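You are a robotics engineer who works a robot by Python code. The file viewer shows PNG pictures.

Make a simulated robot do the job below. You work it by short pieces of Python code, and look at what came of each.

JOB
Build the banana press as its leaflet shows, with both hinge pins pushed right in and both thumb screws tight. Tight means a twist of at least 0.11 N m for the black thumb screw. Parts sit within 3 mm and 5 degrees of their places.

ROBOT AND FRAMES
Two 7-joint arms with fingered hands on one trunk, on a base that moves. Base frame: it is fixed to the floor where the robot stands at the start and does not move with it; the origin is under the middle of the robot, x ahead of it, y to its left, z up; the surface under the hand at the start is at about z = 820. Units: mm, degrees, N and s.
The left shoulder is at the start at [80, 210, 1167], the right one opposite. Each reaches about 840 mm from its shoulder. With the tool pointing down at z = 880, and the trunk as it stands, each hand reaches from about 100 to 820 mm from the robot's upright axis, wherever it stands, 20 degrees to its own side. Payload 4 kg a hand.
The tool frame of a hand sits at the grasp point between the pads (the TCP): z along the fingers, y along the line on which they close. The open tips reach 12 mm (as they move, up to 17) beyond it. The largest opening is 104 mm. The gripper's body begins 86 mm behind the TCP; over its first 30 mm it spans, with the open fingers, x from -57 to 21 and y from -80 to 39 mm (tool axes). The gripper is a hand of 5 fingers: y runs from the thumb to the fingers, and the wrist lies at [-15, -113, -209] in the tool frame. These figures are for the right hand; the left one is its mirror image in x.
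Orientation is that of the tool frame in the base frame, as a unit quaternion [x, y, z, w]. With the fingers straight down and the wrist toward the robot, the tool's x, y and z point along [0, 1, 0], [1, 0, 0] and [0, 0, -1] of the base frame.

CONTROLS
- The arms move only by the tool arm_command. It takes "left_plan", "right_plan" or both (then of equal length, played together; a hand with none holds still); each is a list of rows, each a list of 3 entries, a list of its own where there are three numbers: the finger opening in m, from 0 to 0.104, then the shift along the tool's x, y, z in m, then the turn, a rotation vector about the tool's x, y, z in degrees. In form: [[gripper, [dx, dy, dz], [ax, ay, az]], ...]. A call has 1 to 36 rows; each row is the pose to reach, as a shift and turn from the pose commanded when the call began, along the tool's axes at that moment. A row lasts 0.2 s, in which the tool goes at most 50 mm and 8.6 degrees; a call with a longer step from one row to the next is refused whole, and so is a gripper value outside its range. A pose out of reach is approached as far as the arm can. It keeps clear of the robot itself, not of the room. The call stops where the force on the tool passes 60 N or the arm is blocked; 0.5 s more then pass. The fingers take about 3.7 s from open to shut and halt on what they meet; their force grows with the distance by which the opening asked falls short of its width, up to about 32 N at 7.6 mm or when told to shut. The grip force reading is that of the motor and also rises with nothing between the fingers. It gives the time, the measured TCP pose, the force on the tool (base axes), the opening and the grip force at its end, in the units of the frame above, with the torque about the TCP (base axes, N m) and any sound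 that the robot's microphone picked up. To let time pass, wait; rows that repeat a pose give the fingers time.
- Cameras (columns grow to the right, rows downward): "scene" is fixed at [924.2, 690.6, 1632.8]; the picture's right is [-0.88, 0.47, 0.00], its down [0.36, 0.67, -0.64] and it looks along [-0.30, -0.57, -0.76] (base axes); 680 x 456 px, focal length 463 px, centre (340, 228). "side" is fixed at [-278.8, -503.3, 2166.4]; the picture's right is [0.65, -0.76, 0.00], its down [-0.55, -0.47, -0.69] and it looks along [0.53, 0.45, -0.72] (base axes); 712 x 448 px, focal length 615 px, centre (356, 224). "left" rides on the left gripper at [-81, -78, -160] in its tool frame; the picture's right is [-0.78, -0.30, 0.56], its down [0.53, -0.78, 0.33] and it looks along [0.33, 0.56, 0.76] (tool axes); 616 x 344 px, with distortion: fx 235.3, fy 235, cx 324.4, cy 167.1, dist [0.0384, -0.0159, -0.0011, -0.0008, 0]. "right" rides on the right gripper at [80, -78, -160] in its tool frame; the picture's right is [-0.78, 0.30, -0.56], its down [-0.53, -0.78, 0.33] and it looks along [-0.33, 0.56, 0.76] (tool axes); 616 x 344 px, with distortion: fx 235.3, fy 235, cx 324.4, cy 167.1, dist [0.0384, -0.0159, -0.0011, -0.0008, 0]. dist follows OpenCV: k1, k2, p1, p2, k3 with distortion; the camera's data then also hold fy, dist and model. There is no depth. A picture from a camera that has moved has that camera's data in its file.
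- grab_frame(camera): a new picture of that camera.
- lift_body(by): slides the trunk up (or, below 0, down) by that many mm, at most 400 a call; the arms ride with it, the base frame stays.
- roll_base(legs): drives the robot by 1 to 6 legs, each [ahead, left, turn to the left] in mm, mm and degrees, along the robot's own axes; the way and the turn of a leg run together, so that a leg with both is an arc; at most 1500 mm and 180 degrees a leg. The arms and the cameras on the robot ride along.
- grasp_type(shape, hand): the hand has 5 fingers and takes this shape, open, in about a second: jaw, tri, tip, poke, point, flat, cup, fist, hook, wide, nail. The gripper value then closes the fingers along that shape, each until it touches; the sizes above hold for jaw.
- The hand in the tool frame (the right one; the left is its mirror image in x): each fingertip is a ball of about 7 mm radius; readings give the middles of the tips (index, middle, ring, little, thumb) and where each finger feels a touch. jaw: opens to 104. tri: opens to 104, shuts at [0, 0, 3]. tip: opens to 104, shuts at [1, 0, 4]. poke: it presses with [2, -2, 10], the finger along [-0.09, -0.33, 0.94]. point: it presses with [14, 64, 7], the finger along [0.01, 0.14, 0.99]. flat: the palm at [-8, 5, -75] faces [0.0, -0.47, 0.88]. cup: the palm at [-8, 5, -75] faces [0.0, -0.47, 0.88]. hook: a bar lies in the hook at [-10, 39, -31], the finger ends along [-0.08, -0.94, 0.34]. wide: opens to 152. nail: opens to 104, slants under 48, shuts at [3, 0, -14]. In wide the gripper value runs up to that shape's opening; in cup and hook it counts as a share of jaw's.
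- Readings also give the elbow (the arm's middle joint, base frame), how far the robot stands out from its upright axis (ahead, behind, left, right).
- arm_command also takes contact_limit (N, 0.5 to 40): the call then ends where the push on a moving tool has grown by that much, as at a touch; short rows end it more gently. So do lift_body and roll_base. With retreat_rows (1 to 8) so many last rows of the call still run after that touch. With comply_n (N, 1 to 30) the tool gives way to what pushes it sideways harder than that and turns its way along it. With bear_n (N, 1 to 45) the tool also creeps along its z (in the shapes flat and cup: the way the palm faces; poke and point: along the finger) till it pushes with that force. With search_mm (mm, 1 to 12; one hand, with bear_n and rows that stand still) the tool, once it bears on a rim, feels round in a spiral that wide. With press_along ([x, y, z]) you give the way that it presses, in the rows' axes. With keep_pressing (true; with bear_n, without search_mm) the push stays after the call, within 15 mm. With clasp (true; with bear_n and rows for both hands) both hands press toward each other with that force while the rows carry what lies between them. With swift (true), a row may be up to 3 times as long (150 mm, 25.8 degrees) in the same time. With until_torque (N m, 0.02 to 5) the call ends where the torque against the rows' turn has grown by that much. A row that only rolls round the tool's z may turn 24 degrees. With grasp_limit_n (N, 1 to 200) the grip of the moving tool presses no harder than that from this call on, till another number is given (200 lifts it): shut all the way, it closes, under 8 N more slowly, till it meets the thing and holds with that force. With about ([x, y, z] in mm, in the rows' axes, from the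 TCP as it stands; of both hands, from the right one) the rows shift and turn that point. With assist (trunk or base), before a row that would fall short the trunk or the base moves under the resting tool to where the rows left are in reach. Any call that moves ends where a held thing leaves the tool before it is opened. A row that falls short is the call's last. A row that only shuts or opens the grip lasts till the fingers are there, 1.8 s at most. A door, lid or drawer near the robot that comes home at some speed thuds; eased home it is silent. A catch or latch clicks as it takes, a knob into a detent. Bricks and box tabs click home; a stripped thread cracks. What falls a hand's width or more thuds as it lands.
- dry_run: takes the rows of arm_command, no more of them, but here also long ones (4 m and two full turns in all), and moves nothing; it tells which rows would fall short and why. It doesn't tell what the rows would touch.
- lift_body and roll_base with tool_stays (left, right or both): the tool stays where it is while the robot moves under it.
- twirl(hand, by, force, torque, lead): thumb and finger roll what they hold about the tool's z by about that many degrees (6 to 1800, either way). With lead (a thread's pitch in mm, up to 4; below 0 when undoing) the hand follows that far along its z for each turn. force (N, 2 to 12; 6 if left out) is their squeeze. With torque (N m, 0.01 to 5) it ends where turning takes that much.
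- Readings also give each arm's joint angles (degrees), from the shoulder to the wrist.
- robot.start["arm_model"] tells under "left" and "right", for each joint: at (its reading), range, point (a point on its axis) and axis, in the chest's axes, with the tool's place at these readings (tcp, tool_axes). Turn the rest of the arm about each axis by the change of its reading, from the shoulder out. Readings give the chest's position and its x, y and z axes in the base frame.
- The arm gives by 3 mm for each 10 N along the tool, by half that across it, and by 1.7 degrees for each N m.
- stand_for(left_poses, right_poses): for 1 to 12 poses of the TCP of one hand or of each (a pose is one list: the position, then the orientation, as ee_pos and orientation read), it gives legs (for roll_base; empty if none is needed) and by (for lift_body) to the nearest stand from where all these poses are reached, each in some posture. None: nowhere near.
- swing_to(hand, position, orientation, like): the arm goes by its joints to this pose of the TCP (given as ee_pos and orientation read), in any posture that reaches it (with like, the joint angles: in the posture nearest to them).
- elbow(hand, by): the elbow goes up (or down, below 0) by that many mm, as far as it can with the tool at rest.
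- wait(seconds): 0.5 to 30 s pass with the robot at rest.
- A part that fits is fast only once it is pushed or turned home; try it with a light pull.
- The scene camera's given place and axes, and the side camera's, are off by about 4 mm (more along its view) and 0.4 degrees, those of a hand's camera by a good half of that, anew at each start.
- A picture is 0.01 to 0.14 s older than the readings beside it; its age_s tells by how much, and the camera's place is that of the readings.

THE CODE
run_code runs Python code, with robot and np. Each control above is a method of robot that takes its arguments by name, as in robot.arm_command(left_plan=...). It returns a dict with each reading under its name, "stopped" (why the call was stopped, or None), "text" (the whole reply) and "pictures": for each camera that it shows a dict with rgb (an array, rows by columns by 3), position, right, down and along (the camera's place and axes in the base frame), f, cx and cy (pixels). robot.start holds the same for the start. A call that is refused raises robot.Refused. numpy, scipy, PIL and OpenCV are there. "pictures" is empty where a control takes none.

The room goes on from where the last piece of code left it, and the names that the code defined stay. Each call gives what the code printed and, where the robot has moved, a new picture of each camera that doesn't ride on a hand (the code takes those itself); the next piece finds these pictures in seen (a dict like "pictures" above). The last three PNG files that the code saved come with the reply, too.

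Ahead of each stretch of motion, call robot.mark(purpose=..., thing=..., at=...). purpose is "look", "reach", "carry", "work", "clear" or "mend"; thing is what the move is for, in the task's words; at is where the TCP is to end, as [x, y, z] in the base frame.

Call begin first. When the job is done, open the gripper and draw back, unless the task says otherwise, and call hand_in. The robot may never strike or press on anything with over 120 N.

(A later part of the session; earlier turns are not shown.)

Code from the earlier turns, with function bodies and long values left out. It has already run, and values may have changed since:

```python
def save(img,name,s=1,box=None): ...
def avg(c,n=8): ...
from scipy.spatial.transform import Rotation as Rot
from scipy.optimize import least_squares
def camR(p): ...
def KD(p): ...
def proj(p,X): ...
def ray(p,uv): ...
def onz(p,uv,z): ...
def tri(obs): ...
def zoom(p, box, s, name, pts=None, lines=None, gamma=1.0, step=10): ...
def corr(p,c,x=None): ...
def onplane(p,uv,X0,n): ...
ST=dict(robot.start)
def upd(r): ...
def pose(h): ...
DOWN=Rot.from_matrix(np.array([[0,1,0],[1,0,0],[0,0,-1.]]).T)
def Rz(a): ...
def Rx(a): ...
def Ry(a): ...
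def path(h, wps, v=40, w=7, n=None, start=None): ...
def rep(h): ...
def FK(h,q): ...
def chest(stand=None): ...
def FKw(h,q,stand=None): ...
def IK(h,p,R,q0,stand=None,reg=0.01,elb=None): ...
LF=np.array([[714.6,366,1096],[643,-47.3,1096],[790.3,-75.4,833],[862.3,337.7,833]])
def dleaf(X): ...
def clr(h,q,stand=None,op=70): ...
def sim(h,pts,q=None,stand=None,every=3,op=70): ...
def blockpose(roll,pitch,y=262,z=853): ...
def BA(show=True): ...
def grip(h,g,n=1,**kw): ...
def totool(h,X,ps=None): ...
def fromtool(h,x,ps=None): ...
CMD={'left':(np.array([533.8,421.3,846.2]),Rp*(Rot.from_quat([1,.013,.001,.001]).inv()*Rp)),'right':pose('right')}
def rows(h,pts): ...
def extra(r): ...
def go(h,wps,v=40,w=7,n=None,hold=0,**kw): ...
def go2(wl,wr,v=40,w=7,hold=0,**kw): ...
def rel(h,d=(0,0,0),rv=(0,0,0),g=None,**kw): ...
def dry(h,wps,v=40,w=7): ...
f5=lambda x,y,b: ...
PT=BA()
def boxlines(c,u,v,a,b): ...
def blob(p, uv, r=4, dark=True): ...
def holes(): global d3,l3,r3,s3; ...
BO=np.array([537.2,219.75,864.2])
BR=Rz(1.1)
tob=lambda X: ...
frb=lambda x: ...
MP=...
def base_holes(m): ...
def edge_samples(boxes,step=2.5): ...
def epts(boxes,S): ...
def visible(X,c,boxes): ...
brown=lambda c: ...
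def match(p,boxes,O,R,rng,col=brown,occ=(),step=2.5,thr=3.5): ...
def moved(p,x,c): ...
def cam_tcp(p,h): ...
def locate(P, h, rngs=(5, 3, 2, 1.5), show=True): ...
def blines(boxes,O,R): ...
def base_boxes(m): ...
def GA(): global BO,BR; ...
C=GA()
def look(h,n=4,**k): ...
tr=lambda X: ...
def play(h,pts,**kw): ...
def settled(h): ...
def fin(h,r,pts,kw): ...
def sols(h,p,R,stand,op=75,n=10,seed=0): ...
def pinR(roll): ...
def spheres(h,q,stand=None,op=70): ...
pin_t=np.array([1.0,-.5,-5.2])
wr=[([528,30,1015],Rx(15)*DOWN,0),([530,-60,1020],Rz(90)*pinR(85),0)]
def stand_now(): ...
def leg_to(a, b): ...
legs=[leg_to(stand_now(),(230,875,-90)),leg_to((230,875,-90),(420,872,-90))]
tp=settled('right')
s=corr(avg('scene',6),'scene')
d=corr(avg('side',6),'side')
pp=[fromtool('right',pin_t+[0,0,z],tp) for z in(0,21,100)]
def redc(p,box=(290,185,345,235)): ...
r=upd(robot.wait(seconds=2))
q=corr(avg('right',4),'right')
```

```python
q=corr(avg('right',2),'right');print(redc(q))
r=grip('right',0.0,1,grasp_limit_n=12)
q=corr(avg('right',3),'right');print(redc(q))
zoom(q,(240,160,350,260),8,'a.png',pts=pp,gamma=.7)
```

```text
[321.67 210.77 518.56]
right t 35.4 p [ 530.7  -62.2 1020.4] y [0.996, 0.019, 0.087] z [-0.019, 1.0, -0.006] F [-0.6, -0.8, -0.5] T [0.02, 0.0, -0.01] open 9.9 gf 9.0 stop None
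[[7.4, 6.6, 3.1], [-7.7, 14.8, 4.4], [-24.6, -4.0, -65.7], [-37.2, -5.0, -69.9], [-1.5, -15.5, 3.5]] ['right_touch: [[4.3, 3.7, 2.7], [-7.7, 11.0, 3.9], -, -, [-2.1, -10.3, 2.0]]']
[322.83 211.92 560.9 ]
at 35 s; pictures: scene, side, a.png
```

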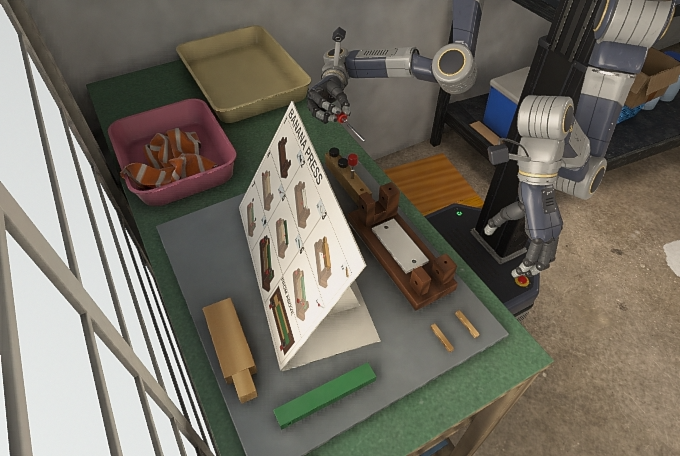

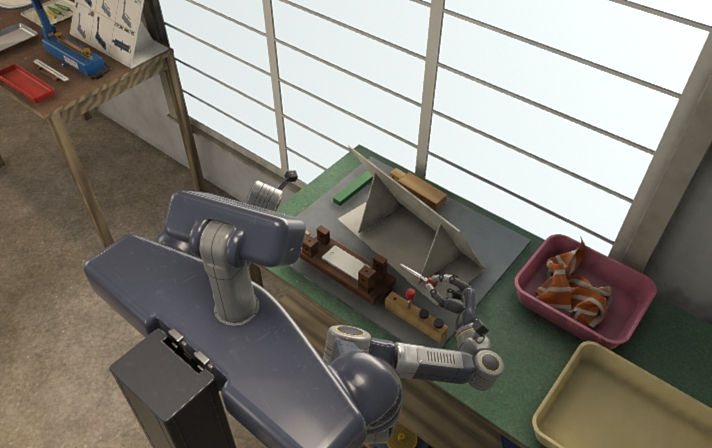

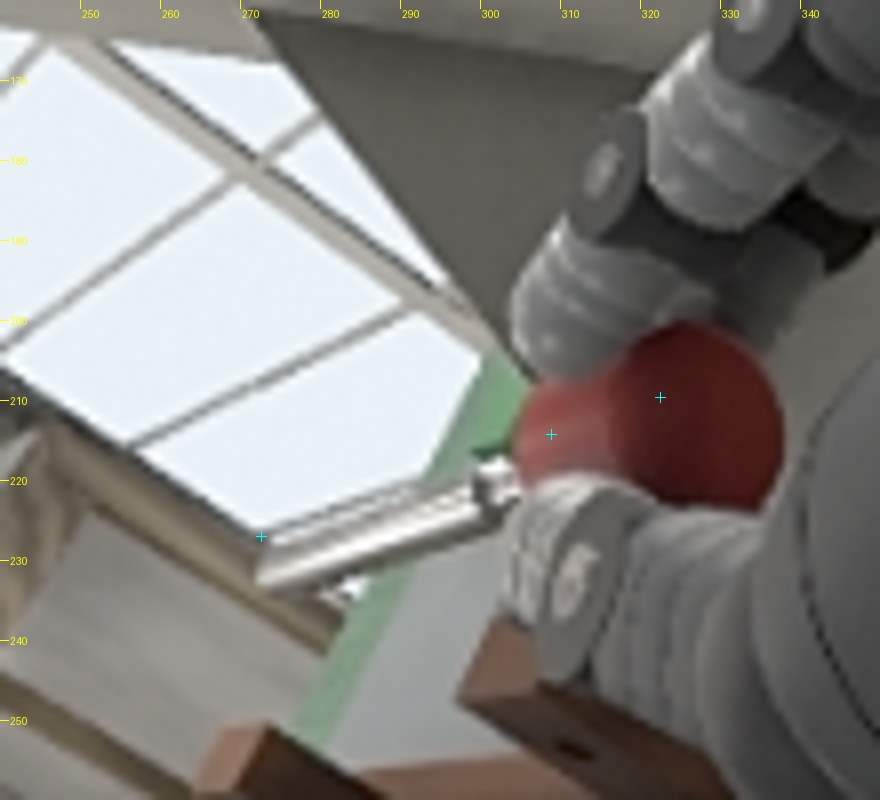

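```python
c0=redc(q)
for i in range(4):
    r=upd(robot.wait(seconds=.5));q=corr(avg('right',1),'right');c=redc(q)
    print(ST['time'],[ST['right_fingertips'][k] for k in(0,1,4)],ST['right_opening'],ST['right_grasp_force'],c)
    if np.hypot(*(c-c0)[:2])>1.5: break
zoom(q,(240,160,350,260),8,'a.png',pts=pp,gamma=.7)
```

```text
35.9 [[7.7, 6.8, 3.5], [-7.7, 14.8, 4.4], [-1.5, -15.5, 3.5]] 9.6 8.2 [323.13 211.51 557.09]
36.4 [[7.7, 6.8, 3.5], [-7.7, 14.8, 4.4], [-1.5, -15.5, 3.5]] 9.3 8.2 [322.84 211.77 550.95]
36.9 [[7.7, 6.8, 3.5], [-7.7, 14.8, 4.4], [-1.5, -15.5, 3.5]] 9.3 8.2 [322.89 211.73 552.1 ]
37.5 [[7.7, 6.8, 3.5], [-7.7, 14.8, 4.4], [-1.5, -15.5, 3.5]] 9.3 9.3 [322.89 211.73 553.03]
at 37 s; pictures: scene, side, a.png
```

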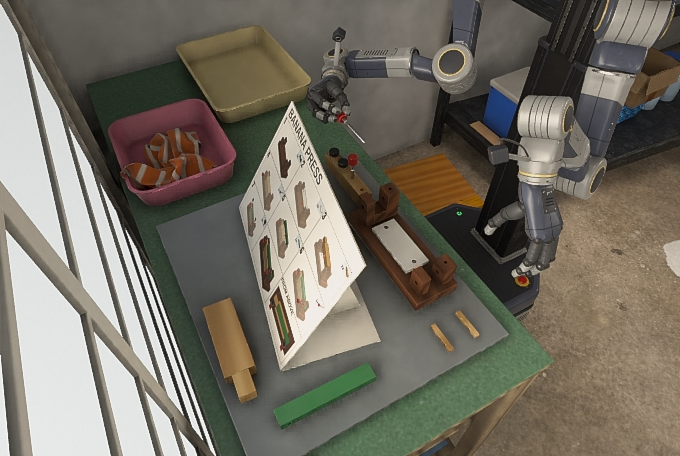

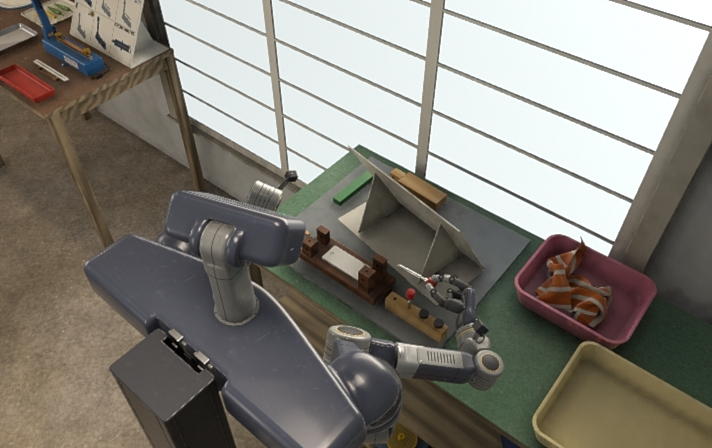

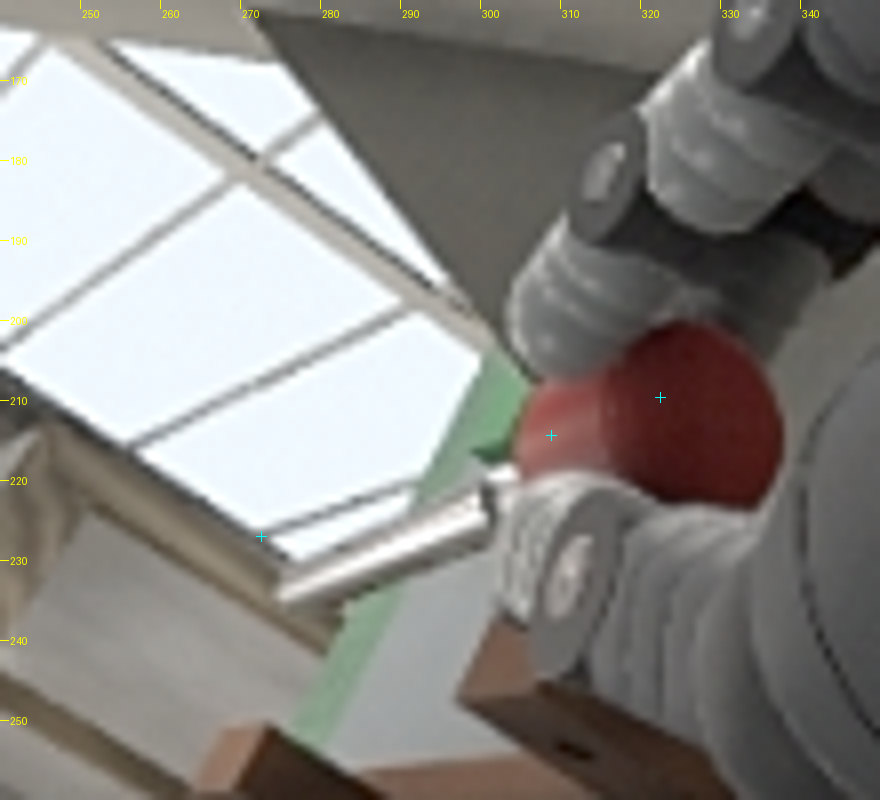

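```python
prev=q
for i in range(2):
    r=upd(robot.wait(seconds=1));q=corr(avg('right',1),'right');c=redc(q)
    print(ST['time'],[ST['right_fingertips'][k] for k in(0,1,4)],ST['right_opening'],ST['right_grasp_force'],c);extra(r)
zoom(q,(240,160,350,260),8,'a.png',pts=pp,gamma=.7)
```

```text
38.5 [[8.0, 7.6, 3.5], [-7.7, 14.8, 4.4], [-0.1, -15.9, 2.4]] 12.2 8.6 [322.35 211.53 560.01]
   > left_mean force: [0.01, -0.04, -0.17]
   > right_mean force: [-0.32, -0.31, -0.29]
   > right_touch: [[4.4, 5.2, 3.3], [-8.1, 9.5, 4.1], -, -, [-0.6, -10.6, 2.1]]
39.5 [[8.0, 7.6, 3.5], [-7.7, 14.8, 4.4], [-0.1, -15.9, 2.4]] 12.2 8.2 [322.37 211.57 560.26]
   > left_mean force: [0.35, -0.02, -0.23]
   > right_mean force: [-0.17, 0.2, -0.62]
   > right_touch: [[4.1, 5.1, 3.3], [-7.4, 9.5, 4.1], -, -, [-1.4, -10.4, 2.2]]
at 39 s; pictures: scene, side, a.png
```

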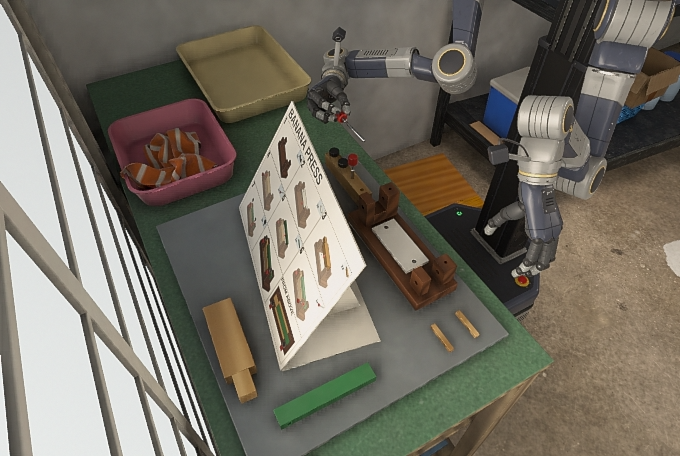

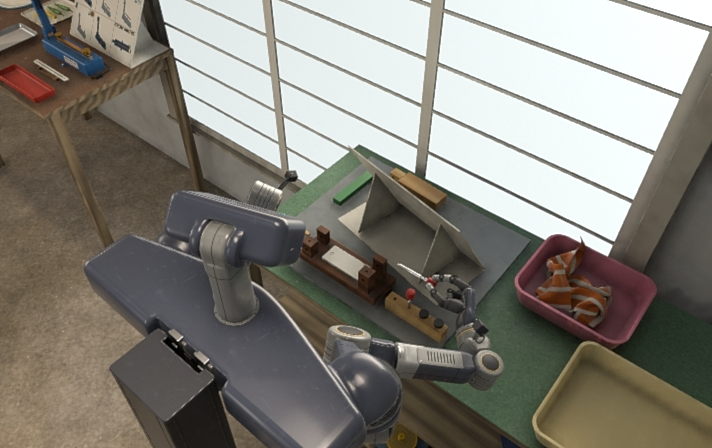

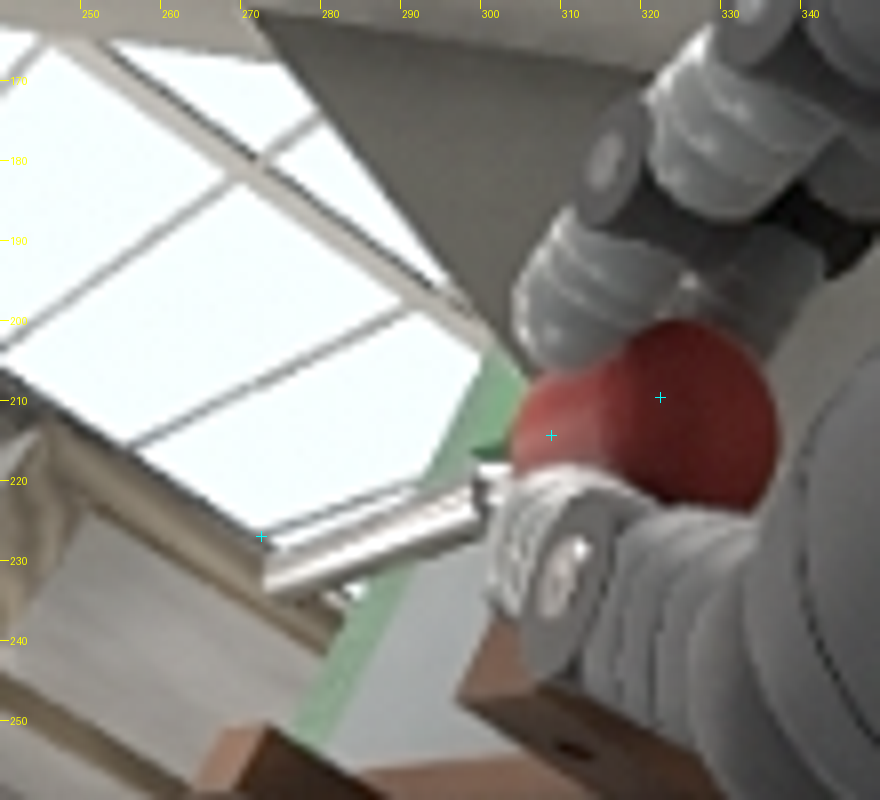

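```python
def drive(legs,**kw):
    a=stand_now();r=upd(robot.roll_base(legs=legs,**kw));b=stand_now();print(b,ST['time'],ST['stopped'],ST['chest position']);extra(r)
    for h in CMD:
        if kw.get('tool_stays') not in(h,'both'):
            R=Rz(b[2]-a[2]);CMD[h]=(R.apply(CMD[h][0]-[a[0],a[1],0])+[b[0],b[1],0],R*CMD[h][1])
        print(h,CMD[h][0],settled(h)[0]-CMD[h][0],np.degrees((settled(h)[1]*CMD[h][1].inv()).as_rotvec()))
    return r
robot.mark(purpose="reach",thing="wooden press block",at=[924,262,853])
r=drive([legs[0]])
q=corr(avg('right',4),'right');print(redc(q),ST['right_grasp_force'],ST['right_fingertips'])
l=corr(avg('left',4),'left')
zoom(l,(0,0,616,344),2.2,'a.png',lines=blines(base_boxes(MP),BO,BR),gamma=.7,step=20)
zoom(q,(0,0,616,344),2.2,'b.png',lines=blines(base_boxes(MP),BO,BR),gamma=.7,step=20)
```

```text
[223.8 875.6 -88. ] 44.7 None [225.2, 869.7, 1248.1]
   > right_touch: [[4.1, 4.8, 4.1], [-7.0, 10.3, 4.6], -, -, [-2.0, -10.3, 2.8]]
   > cut short: leg 1
left [623.06 461.05 975.  ] [-1.96 -5.75 -0.53] [-0.01 -0.03  0.04]
right [ 182.02  344.81 1020.  ] [-0.94 -2.44 -0.02] [ 0.    0.24 -0.28]
[324.4  210.83 516.7 ] 8.4 [[7.7, 8.3, 3.8], [-7.7, 14.8, 4.4], [-24.6, -4.0, -65.7], [-37.2, -5.0, -69.9], [-0.1, -15.9, 2.4]]
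at 45 s; pictures: scene, side, a.png, b.png
```

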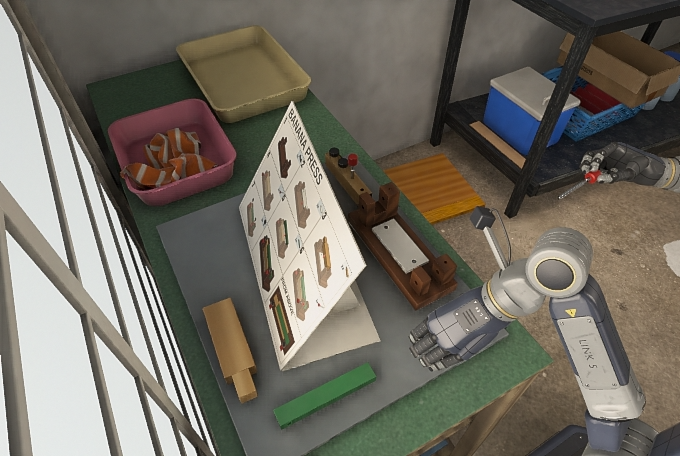

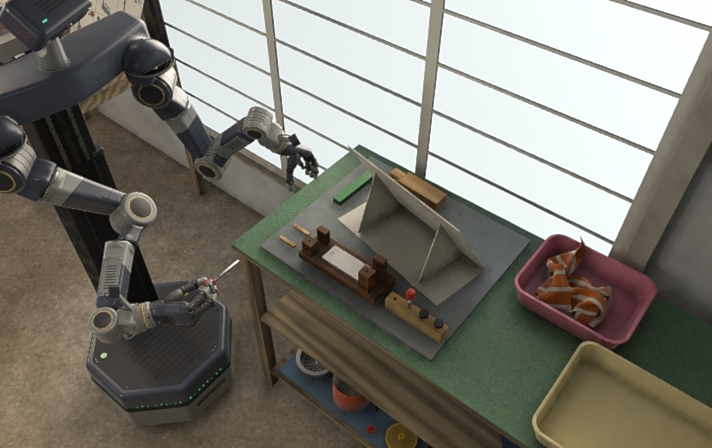

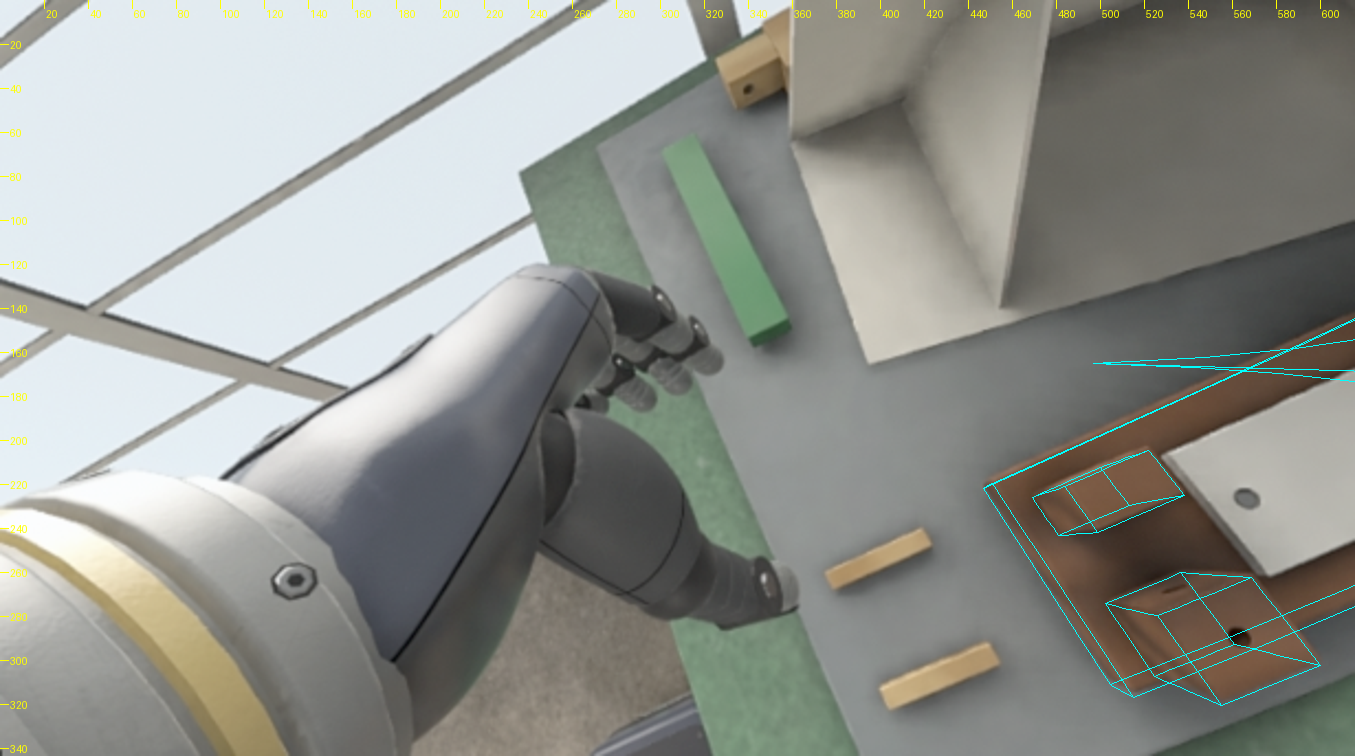

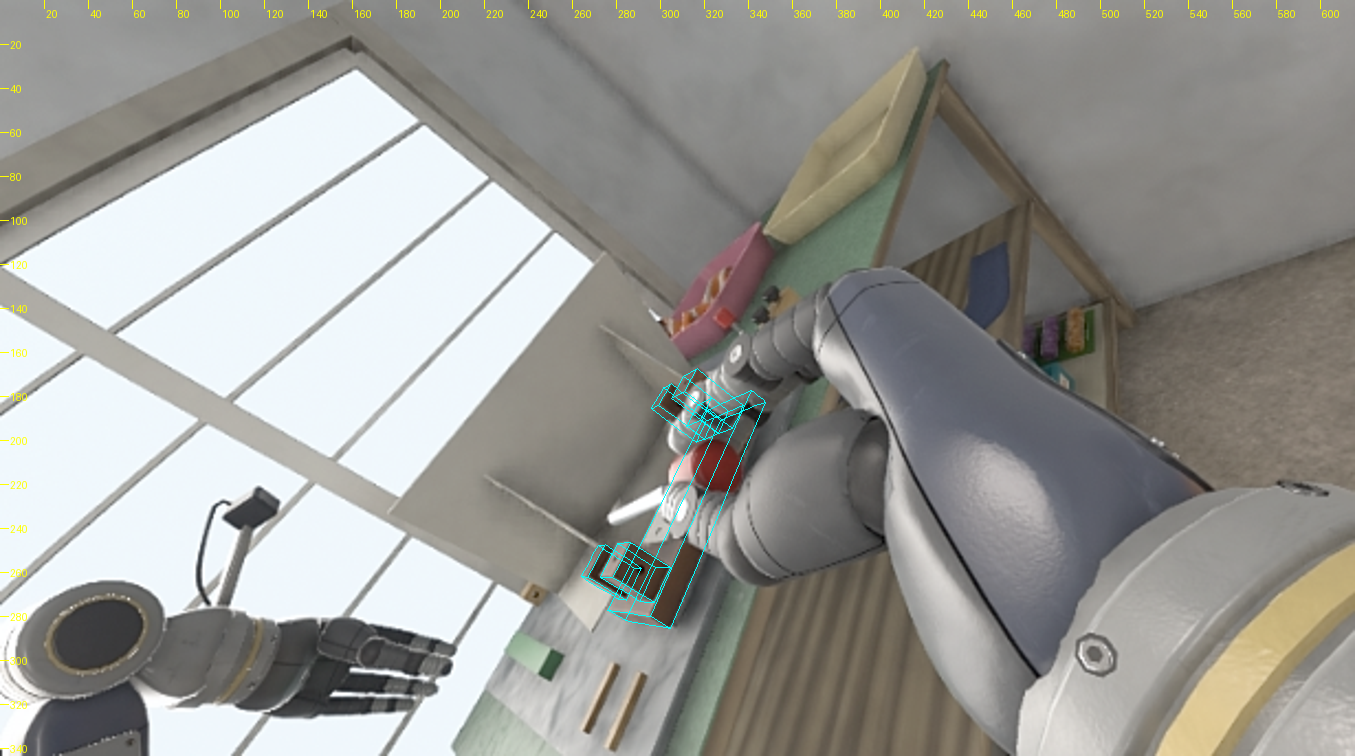

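```python
print([x for x in r['text'].split('\n') if 'cut' in x or 'stands' in x])
L5=avg('left',5);l5,_=locate(L5,'left');R5=avg('right',5);S5=avg('scene',8);D5=avg('side',8)
d5=corr(D5,'side');s5=corr(S5,'scene')
print('leg foot',onz(d5,(270,386),0),onz(d5,(276,384),0),'corner',tri([(d5,(233,244)),(s5,(553.5,361))]))
zoom(l5,(260,0,380,170),8,'a.png',gamma=.8)
zoom(d5,(200,220,340,410),6,'b.png',gamma=.7)
```

```text
['stands out: [586.0, 270.0, 460.0, 328.0]', 'cut short: leg 1']
locate left [ 0.22 -1.09 -2.28  0.19  0.28 -0.55] n 330 mad px 0.33
leg foot [421.46 522.09   0.  ] [442.66 510.5    0.  ] corner (array([408.04, 551.37, 818.18]), [[-0.6, -0.1], [-1.0, -0.2]])
at 45 s; pictures: a.png, b.png
```

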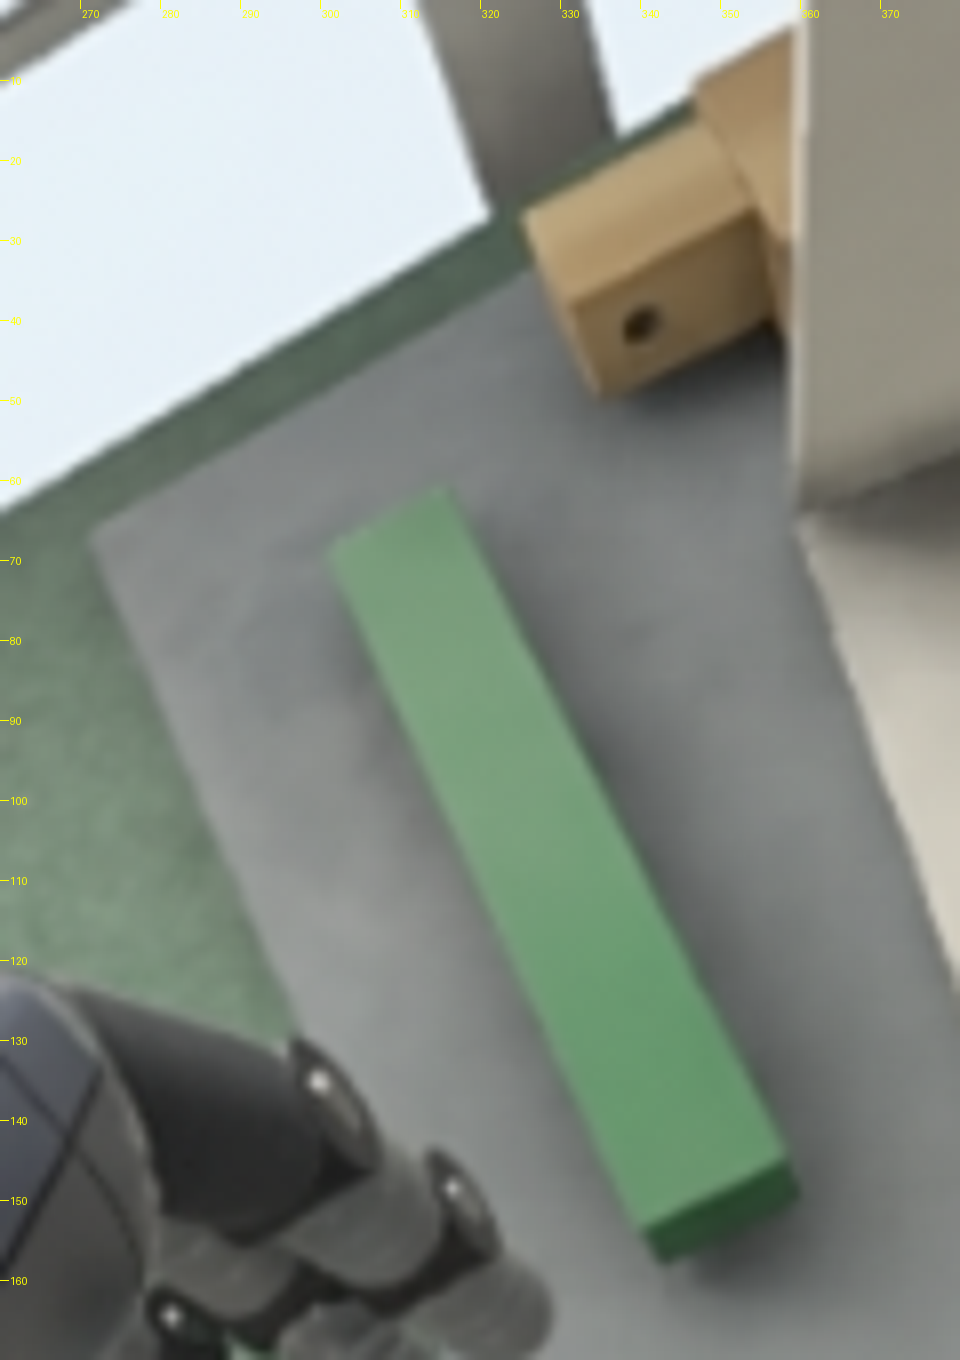

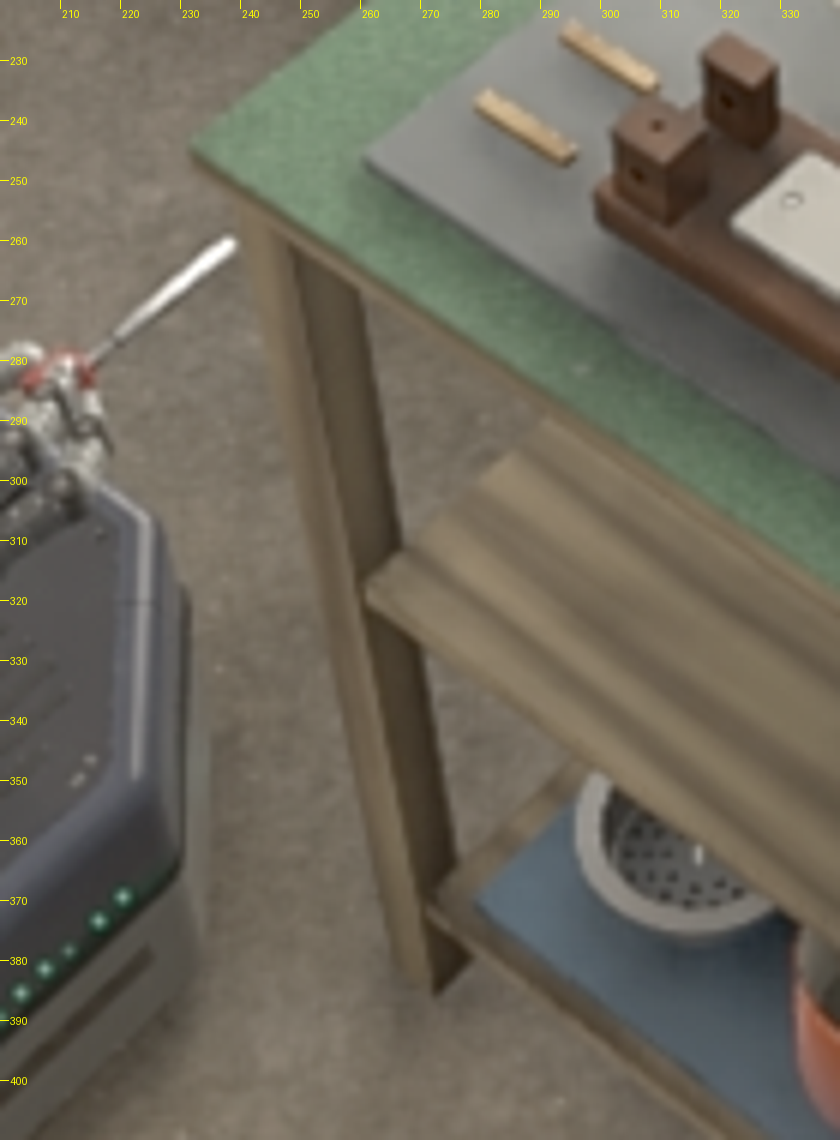

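```python
r=drive([leg_to(stand_now(),(422,873,-90))])
q=corr(avg('right',4),'right');print(redc(q),ST['right_grasp_force'],ST['right_fingertips'])
L6=avg('left',6);l6=corr(L6,'left')
zoom(l6,(0,0,616,344),2.5,'a.png',pts=[PT[k] for k in PT if k[0] in 'wtgl'],gamma=.8,step=20)
zoom(q,(240,160,350,260),6,'b.png',gamma=.7)
print(ST['left_joint angles'],ST['left_elbow'])
```

```text
[427.2 872.  -89.5] 47.0 None [425.2, 869.2, 1249.0]
   > right_touch: [[4.2, 4.7, 2.6], [-7.5, 10.2, 4.5], -, -, [-1.4, -10.3, 3.5]]
left [815.47 447.14 975.  ] [-5.15 -1.22 -0.86] [0.04 0.05 0.13]
right [ 371.54  342.49 1020.  ] [-3.76 -1.22 -0.03] [-0.09  0.19 -0.22]
[325.28 211.96 463.01] 11.0 [[9.1, 6.7, 3.4], [-8.4, 14.5, 3.3], [-24.6, -4.0, -65.7], [-37.2, -5.0, -69.9], [-0.1, -15.9, 2.4]]
[42.8, 24.7, -27.6, 113.0, -11.8, -113.6, 71.5] [717.5, 721.4, 969.7]
at 47 s; pictures: scene, side, a.png, b.png
```

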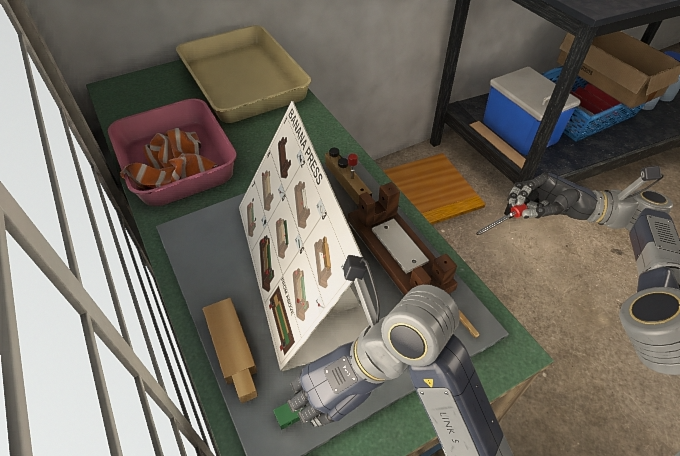

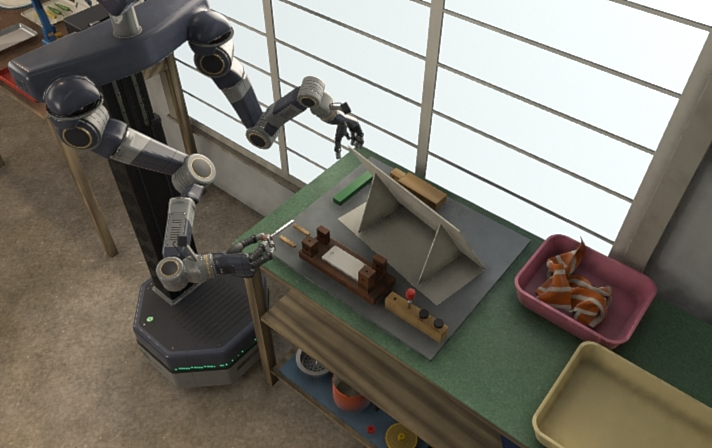

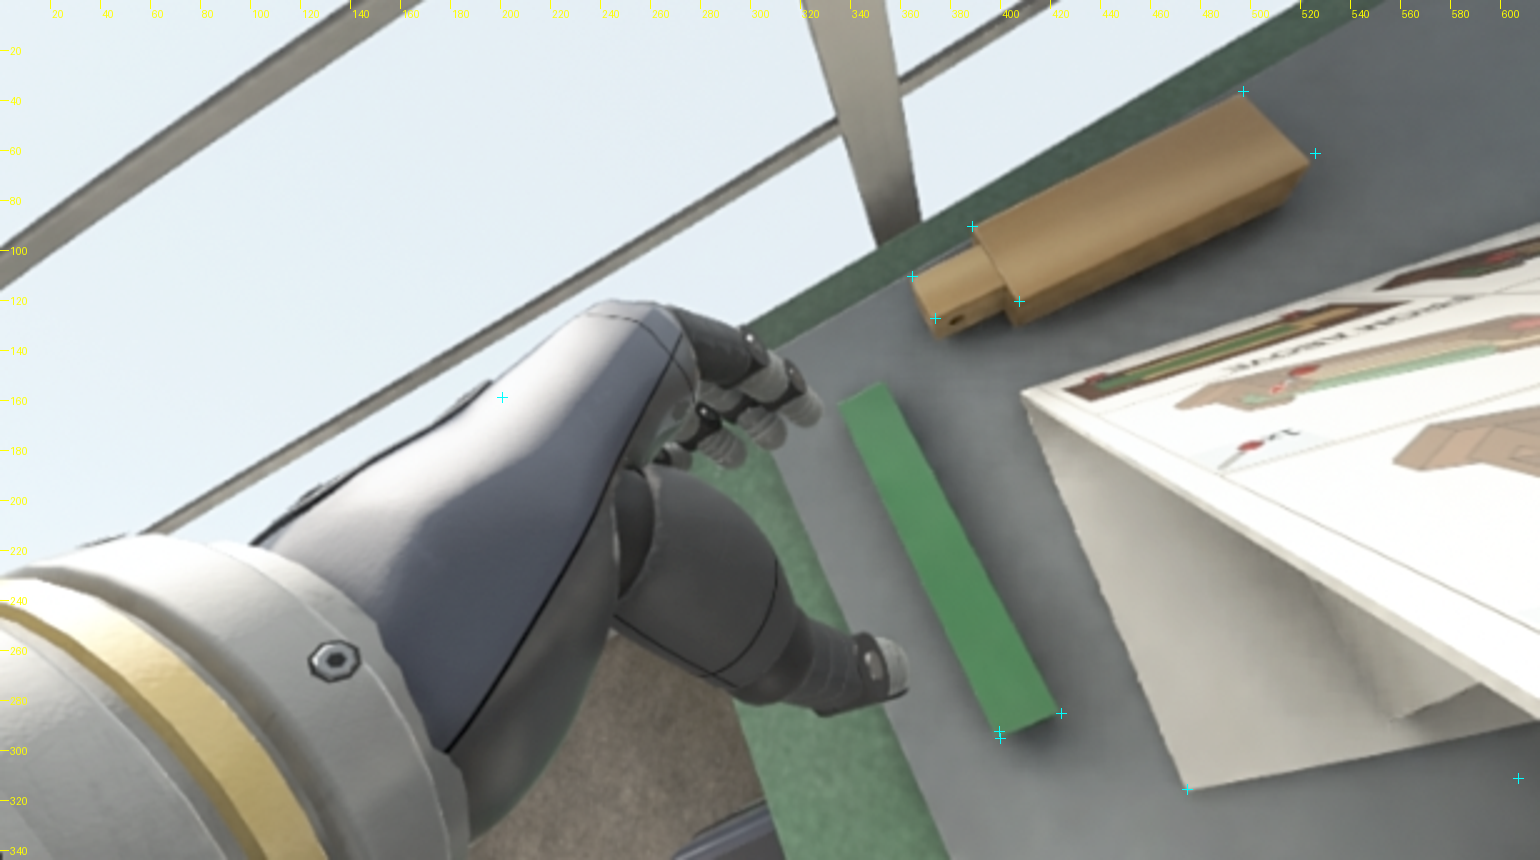

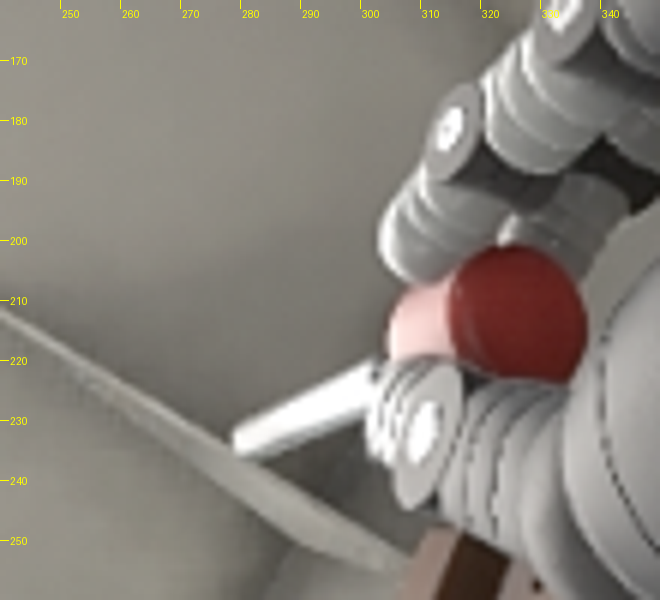

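```python
wood=lambda c:(c[...,0]>c[...,1]*1.1)&(c[...,0]>c[...,2]*1.35)
green=lambda c:(c[...,1]>c[...,0]*1.2)&(c[...,1]>c[...,2]*1.15)
# block frame: origin on the shoulder line, bottom; +y toward the tongue
def wboxes(m): return [((-m[0]/2,-m[1],0),(m[0]/2,0,m[2])),((-m[3]/2,0,0),(m[3]/2,m[4],m[2]))]
# lever frame: origin at the holed end, bottom; +y toward the free end
def gboxes(m): return [((-m[0]/2,0,0),(m[0]/2,m[1],m[2]))]
def fitobj(cams,bf,m,O,R,col,sm=1.5,sp=(4,4,4,.2,.2,2),sc=None,rngs=(4,2.5,1.5,1.5),occ=None,show=True,extra_res=None):
    m=np.array(m,float);nm=len(m);x=np.zeros(6+nm+6*len(cams));sc=sc or [.01]*len(cams);B=np.array(bf(m));cm=(B[0,0]+B[0,1])/2;c=O+R.apply(cm)
    def un(x):
        R2=Rot.from_rotvec(np.radians(x[3:6]))*R;return m+x[6:6+nm],c+x[:3]-R2.apply(cm),R2,[moved(p,x[6+nm+6*i:][:6],c) for i,p in enumerate(cams)]
    for rng in rngs:
        mm,OO,RR,cs=un(x);M=[]
        for p in cs:
            rg=rng if 'dist' in p else min(rng,2)
            S,uv,n=match(p,bf(mm),OO,RR,rg,col=col,step=3)
            if occ is not None and len(S):
                ok=visible(tob(OO+RR.apply(epts(bf(mm),S))),tob(p['position']),occ);S,uv,n=S[ok],uv[ok],n[ok]
            M.append((S,uv,n))
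        def f(x,det=False):
            mm,OO,RR,cs=un(x);r=[x[:6]/sp,x[6:6+nm]/sm]
            for i,p in enumerate(cs):
                r.append(x[6+nm+6*i:][:6]/(np.array([1,1,1,.2,.2,.2])*sc[i]));S,uv,n=M[i]
                if len(S)<2: continue
                e=((proj(p,OO+RR.apply(epts(bf(mm),S)))-uv)*n).sum(1)
                if det: print('  cam',i,len(S),'mad %.2f'%np.median(np.abs(e)),x[6+nm+6*i:][:6])
                e=e/(.25*rng);r.append(np.sign(e)*np.sqrt(np.log1p(e**2))*.5)
            if extra_res: r.append(extra_res(OO,RR,cs))
            return np.concatenate(r)
        x=least_squares(f,x,max_nfev=10).x
    if show: f(x,True)
    return un(x)
l5=corr(L5,'left');r5=corr(R5,'right')
WM,WO,WR,cs=fitobj([s5,d5,l5,l6],wboxes,[55,151,32,29.5,42],np.array([928.4,320,831.5]),Rz(-2.8),wood,sc=[1,1,1,1])
print(WM,WO,np.degrees(WR.as_rotvec()))
hh=onplane(cs[2],blob(l5,(340.2,40.5),4),WO+WR.apply([-WM[3]/2,0,0]),WR.apply([1,0,0]));WH=WR.inv().apply(hh-WO);print('hole',WH)
print('hole',WR.inv().apply(onplane(cs[3],blob(l6,(382.5,128),4),WO+WR.apply([-WM[3]/2,0,0]),WR.apply([1,0,0]))-WO))
zoom(cs[3],(340,20,540,150),7,'a.png',lines=blines(wboxes(WM),WO,WR),gamma=.8)
GM,GO,GR,cg=fitobj([s5,d5,l5,l6,C['L1']],gboxes,[29.5,181,19],np.array([902.5,418,831.5]),Rz(89.5),green,sc=[1,1,1,1,.5])
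print(GM,GO,np.degrees(GR.as_rotvec()))
print('hole',GR.inv().apply(onplane(cg[0],(190+697/7,285+968/7),GO+GR.apply([GM[0]/2,0,0]),GR.apply([1,0,0]))-GO))
zoom(cg[0],(260,350,390,440),10,'b.png',lines=blines(gboxes(GM),GO,GR),gamma=.8)
print('leaflet corner',tri([(l6,(408.5,157.5)),(s5,(280.3,370))]))
# window mullion (vertical): intersect bearings
def bear(o):
    A=[];b=[]
    for p,uv in o:
        d=ray(p,uv);n=np.array([-d[1],d[0]]);n/=np.linalg.norm(n);A.append(n);b.append(n@p['position'][:2])
    return np.linalg.lstsq(np.array(A),np.array(b),rcond=None)[0]
print('mullion',bear([(l6,(350.5,98)),(d5,(415.3,172))]),bear([(l6,(368.5,88)),(d5,(424,176))]),'table far edge',onz(l6,(350.5,98),826),onz(l6,(500,10),826))
```

```text
cam 0 221 mad 0.14 [ 1.18 -0.26  0.1   0.05  0.03  0.01]
  cam 1 189 mad 0.16 [-0.65  0.43 -0.54 -0.06  0.04 -0.04]
  cam 2 128 mad 0.33 [-0.25  0.58 -0.35 -0.02  0.   -0.  ]
  cam 3 227 mad 0.16 [-0.29 -0.76  0.72 -0.03 -0.05  0.03]
[ 55.43 151.74  30.55  29.98  42.95] [928.7  320.13 832.68] [ 0.06 -0.01 -2.93]
hole [-14.99  28.86  15.8 ]
hole [-14.99  29.42  15.2 ]
  cam 0 134 mad 0.09 [ 0.3  -0.1  -0.1   0.01 -0.01  0.03]
  cam 1 105 mad 0.12 [-0.31 -0.09 -0.3  -0.02  0.   -0.01]
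  cam 2 101 mad 0.09 [-0.37  0.6  -0.35 -0.    0.02  0.02]
  cam 3 82 mad 0.13 [-0.01 -0.77  0.37  0.01 -0.02 -0.  ]
  cam 4 40 mad 0.14 [ 0.1   0.09  0.09 -0.    0.   -0.01]
[ 29.82 180.87  18.92] [901.88 418.09 832.12] [ 0.   -0.01 89.49]
hole [14.91 16.05 11.26]
leaflet corner (array([862.41, 340.93, 839.88]), [[0.3, -0.5], [0.3, 0.3]])
mullion [1049.85  355.76] [1046.14  317.37] table far edge [1004.29  364.78  826.  ] [1010.41  105.25  826.  ]
at 47 s; pictures: a.png, b.png
```

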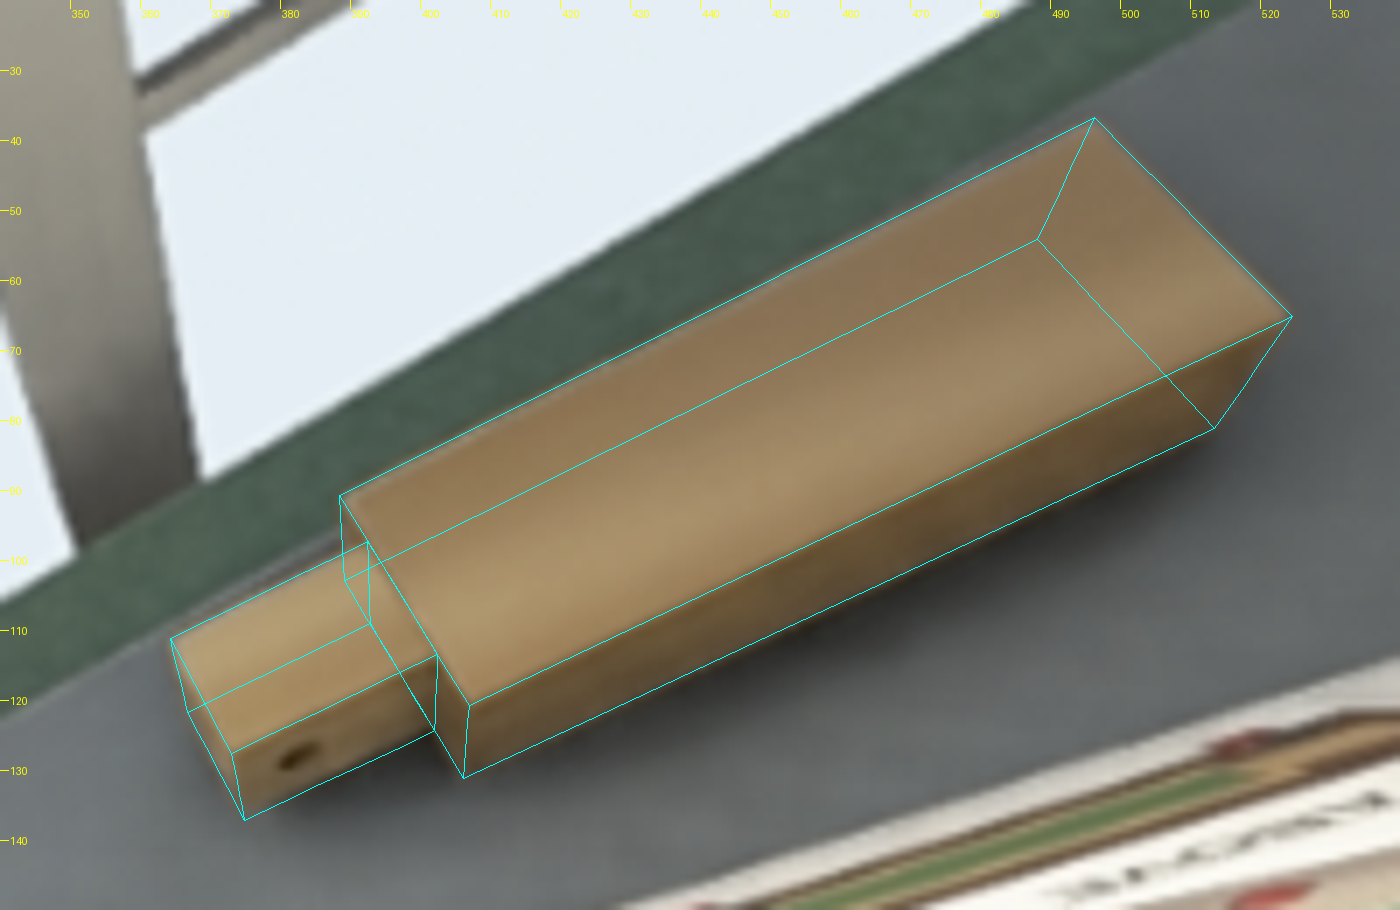

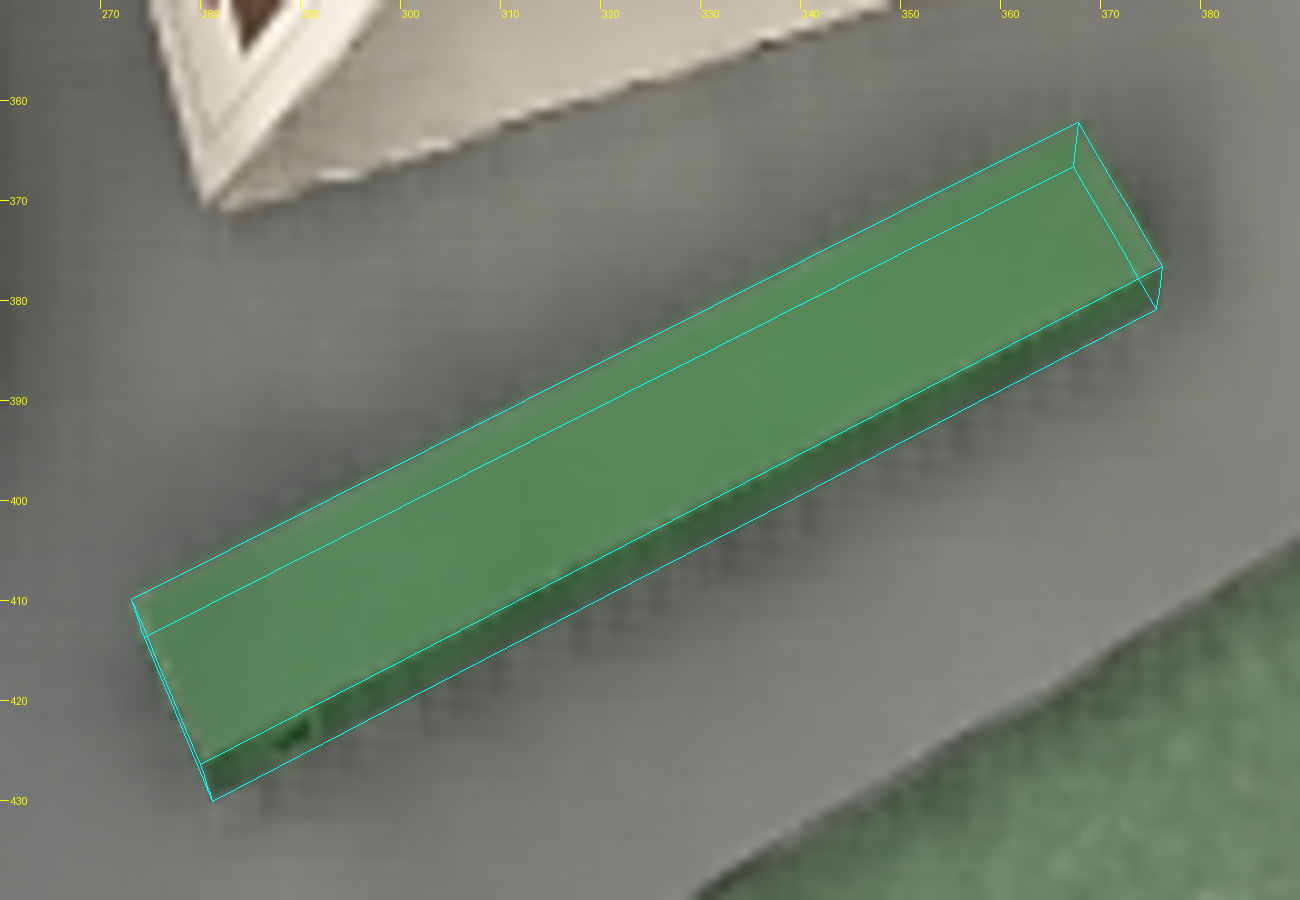

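```python
CMD['left']=(settled('left')[0]+[1.0,0,0],CMD['left'][1]);CMD['right']=(settled('right')[0],CMD['right'][1])
LF[3]=[864,340,835];LF[2]=LF[3]+LF[1]-LF[0]
RBg=Rz(-2.9)*Ry(8)*Rx(-14)*DOWN
pg=WO+WR.apply([1.5,-66,22.5]);print(pg)
wl=[([905,345,945],None,None),(pg+[2,6,35],RBg,.076)]
dry('left',wl+[(pg,RBg,.074)])
q_=sim('left',path('left',wl+[(pg,RBg,.074)],v=30,start=CMD['left']),every=1,op=76);print(clr('left',q_,op=76))
```

```text
[926.82 254.11 855.11]
every row is in reach
left fingertips at the last pose, as now bent (base frame): [[972.0, 245.0, 848.0], [972.0, 261.0, 844.0], [973.0, 279.0, 844.0], [976.0, 296.0, 854.0], [880.0, 256.0, 860.0]]
0 [820. 440. 974.] q [  43.   26.  -27.  110.  -11. -112.   71.] err 0.0 elb [720. 718. 971.] cam 69
1 [837. 426. 972.] q [  42.   28.  -24.  106.  -10. -109.   70.] err 0.0 elb [725. 708. 976.] thumb 61
2 [859. 406. 967.] q [  42.   31.  -22.  100.   -9. -106.   69.] err 0.0 elb [735. 697. 983.] thumb 48
3 [879. 386. 961.] q [  42.   34.  -21.   93.   -8. -102.   69.] err 0.0 elb [743. 687. 990.] thumb 41
4 [894. 365. 953.] q [ 40.  37. -19.  86.  -8. -98.  69.] err 0.0 elb [747. 674. 998.] thumb 39
5 [906. 344. 945.] q [ 38.  40. -18.  79.  -8. -94.  69.] err 0.0 elb [ 750.  661. 1006.] thumb 42
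6 [915. 318. 934.] q [ 37.  43. -18.  71.  -8. -90.  71.] err 0.0 elb [ 756.  647. 1017.] thumb 48
7 [923. 290. 920.] q [ 35.  47. -19.  61.  -8. -84.  73.] err 0.0 elb [ 761.  630. 1031.] thumb 52
8 [928. 268. 902.] q [ 33.  50. -19.  52.  -8. -79.  75.] err 0.0 elb [ 761.  616. 1043.] thumb 50
9 [929. 257. 881.] q [ 32.  51. -19.  46.  -9. -74.  76.] err 0.0 elb [ 758.  610. 1047.] thumb 42
10 [928. 254. 863.] q [ 31.  51. -21.  43.  -8. -71.  78.] err 0.0 elb [ 758.  610. 1047.] thumb 32
11 [927. 254. 855.] q [ 31.  51. -21.  41.  -8. -70.  79.] err 0.0 elb [ 757.  610. 1046.] thumb 28
{'upper': 201, 'elbow': 191, 'fore': 43, 'wrist': 51, 'cuff': 63, 'palm': 81, 'cam': 96, 'thumb': 28, 'fing': 107}
at 47 s; pictures: scene, side
```

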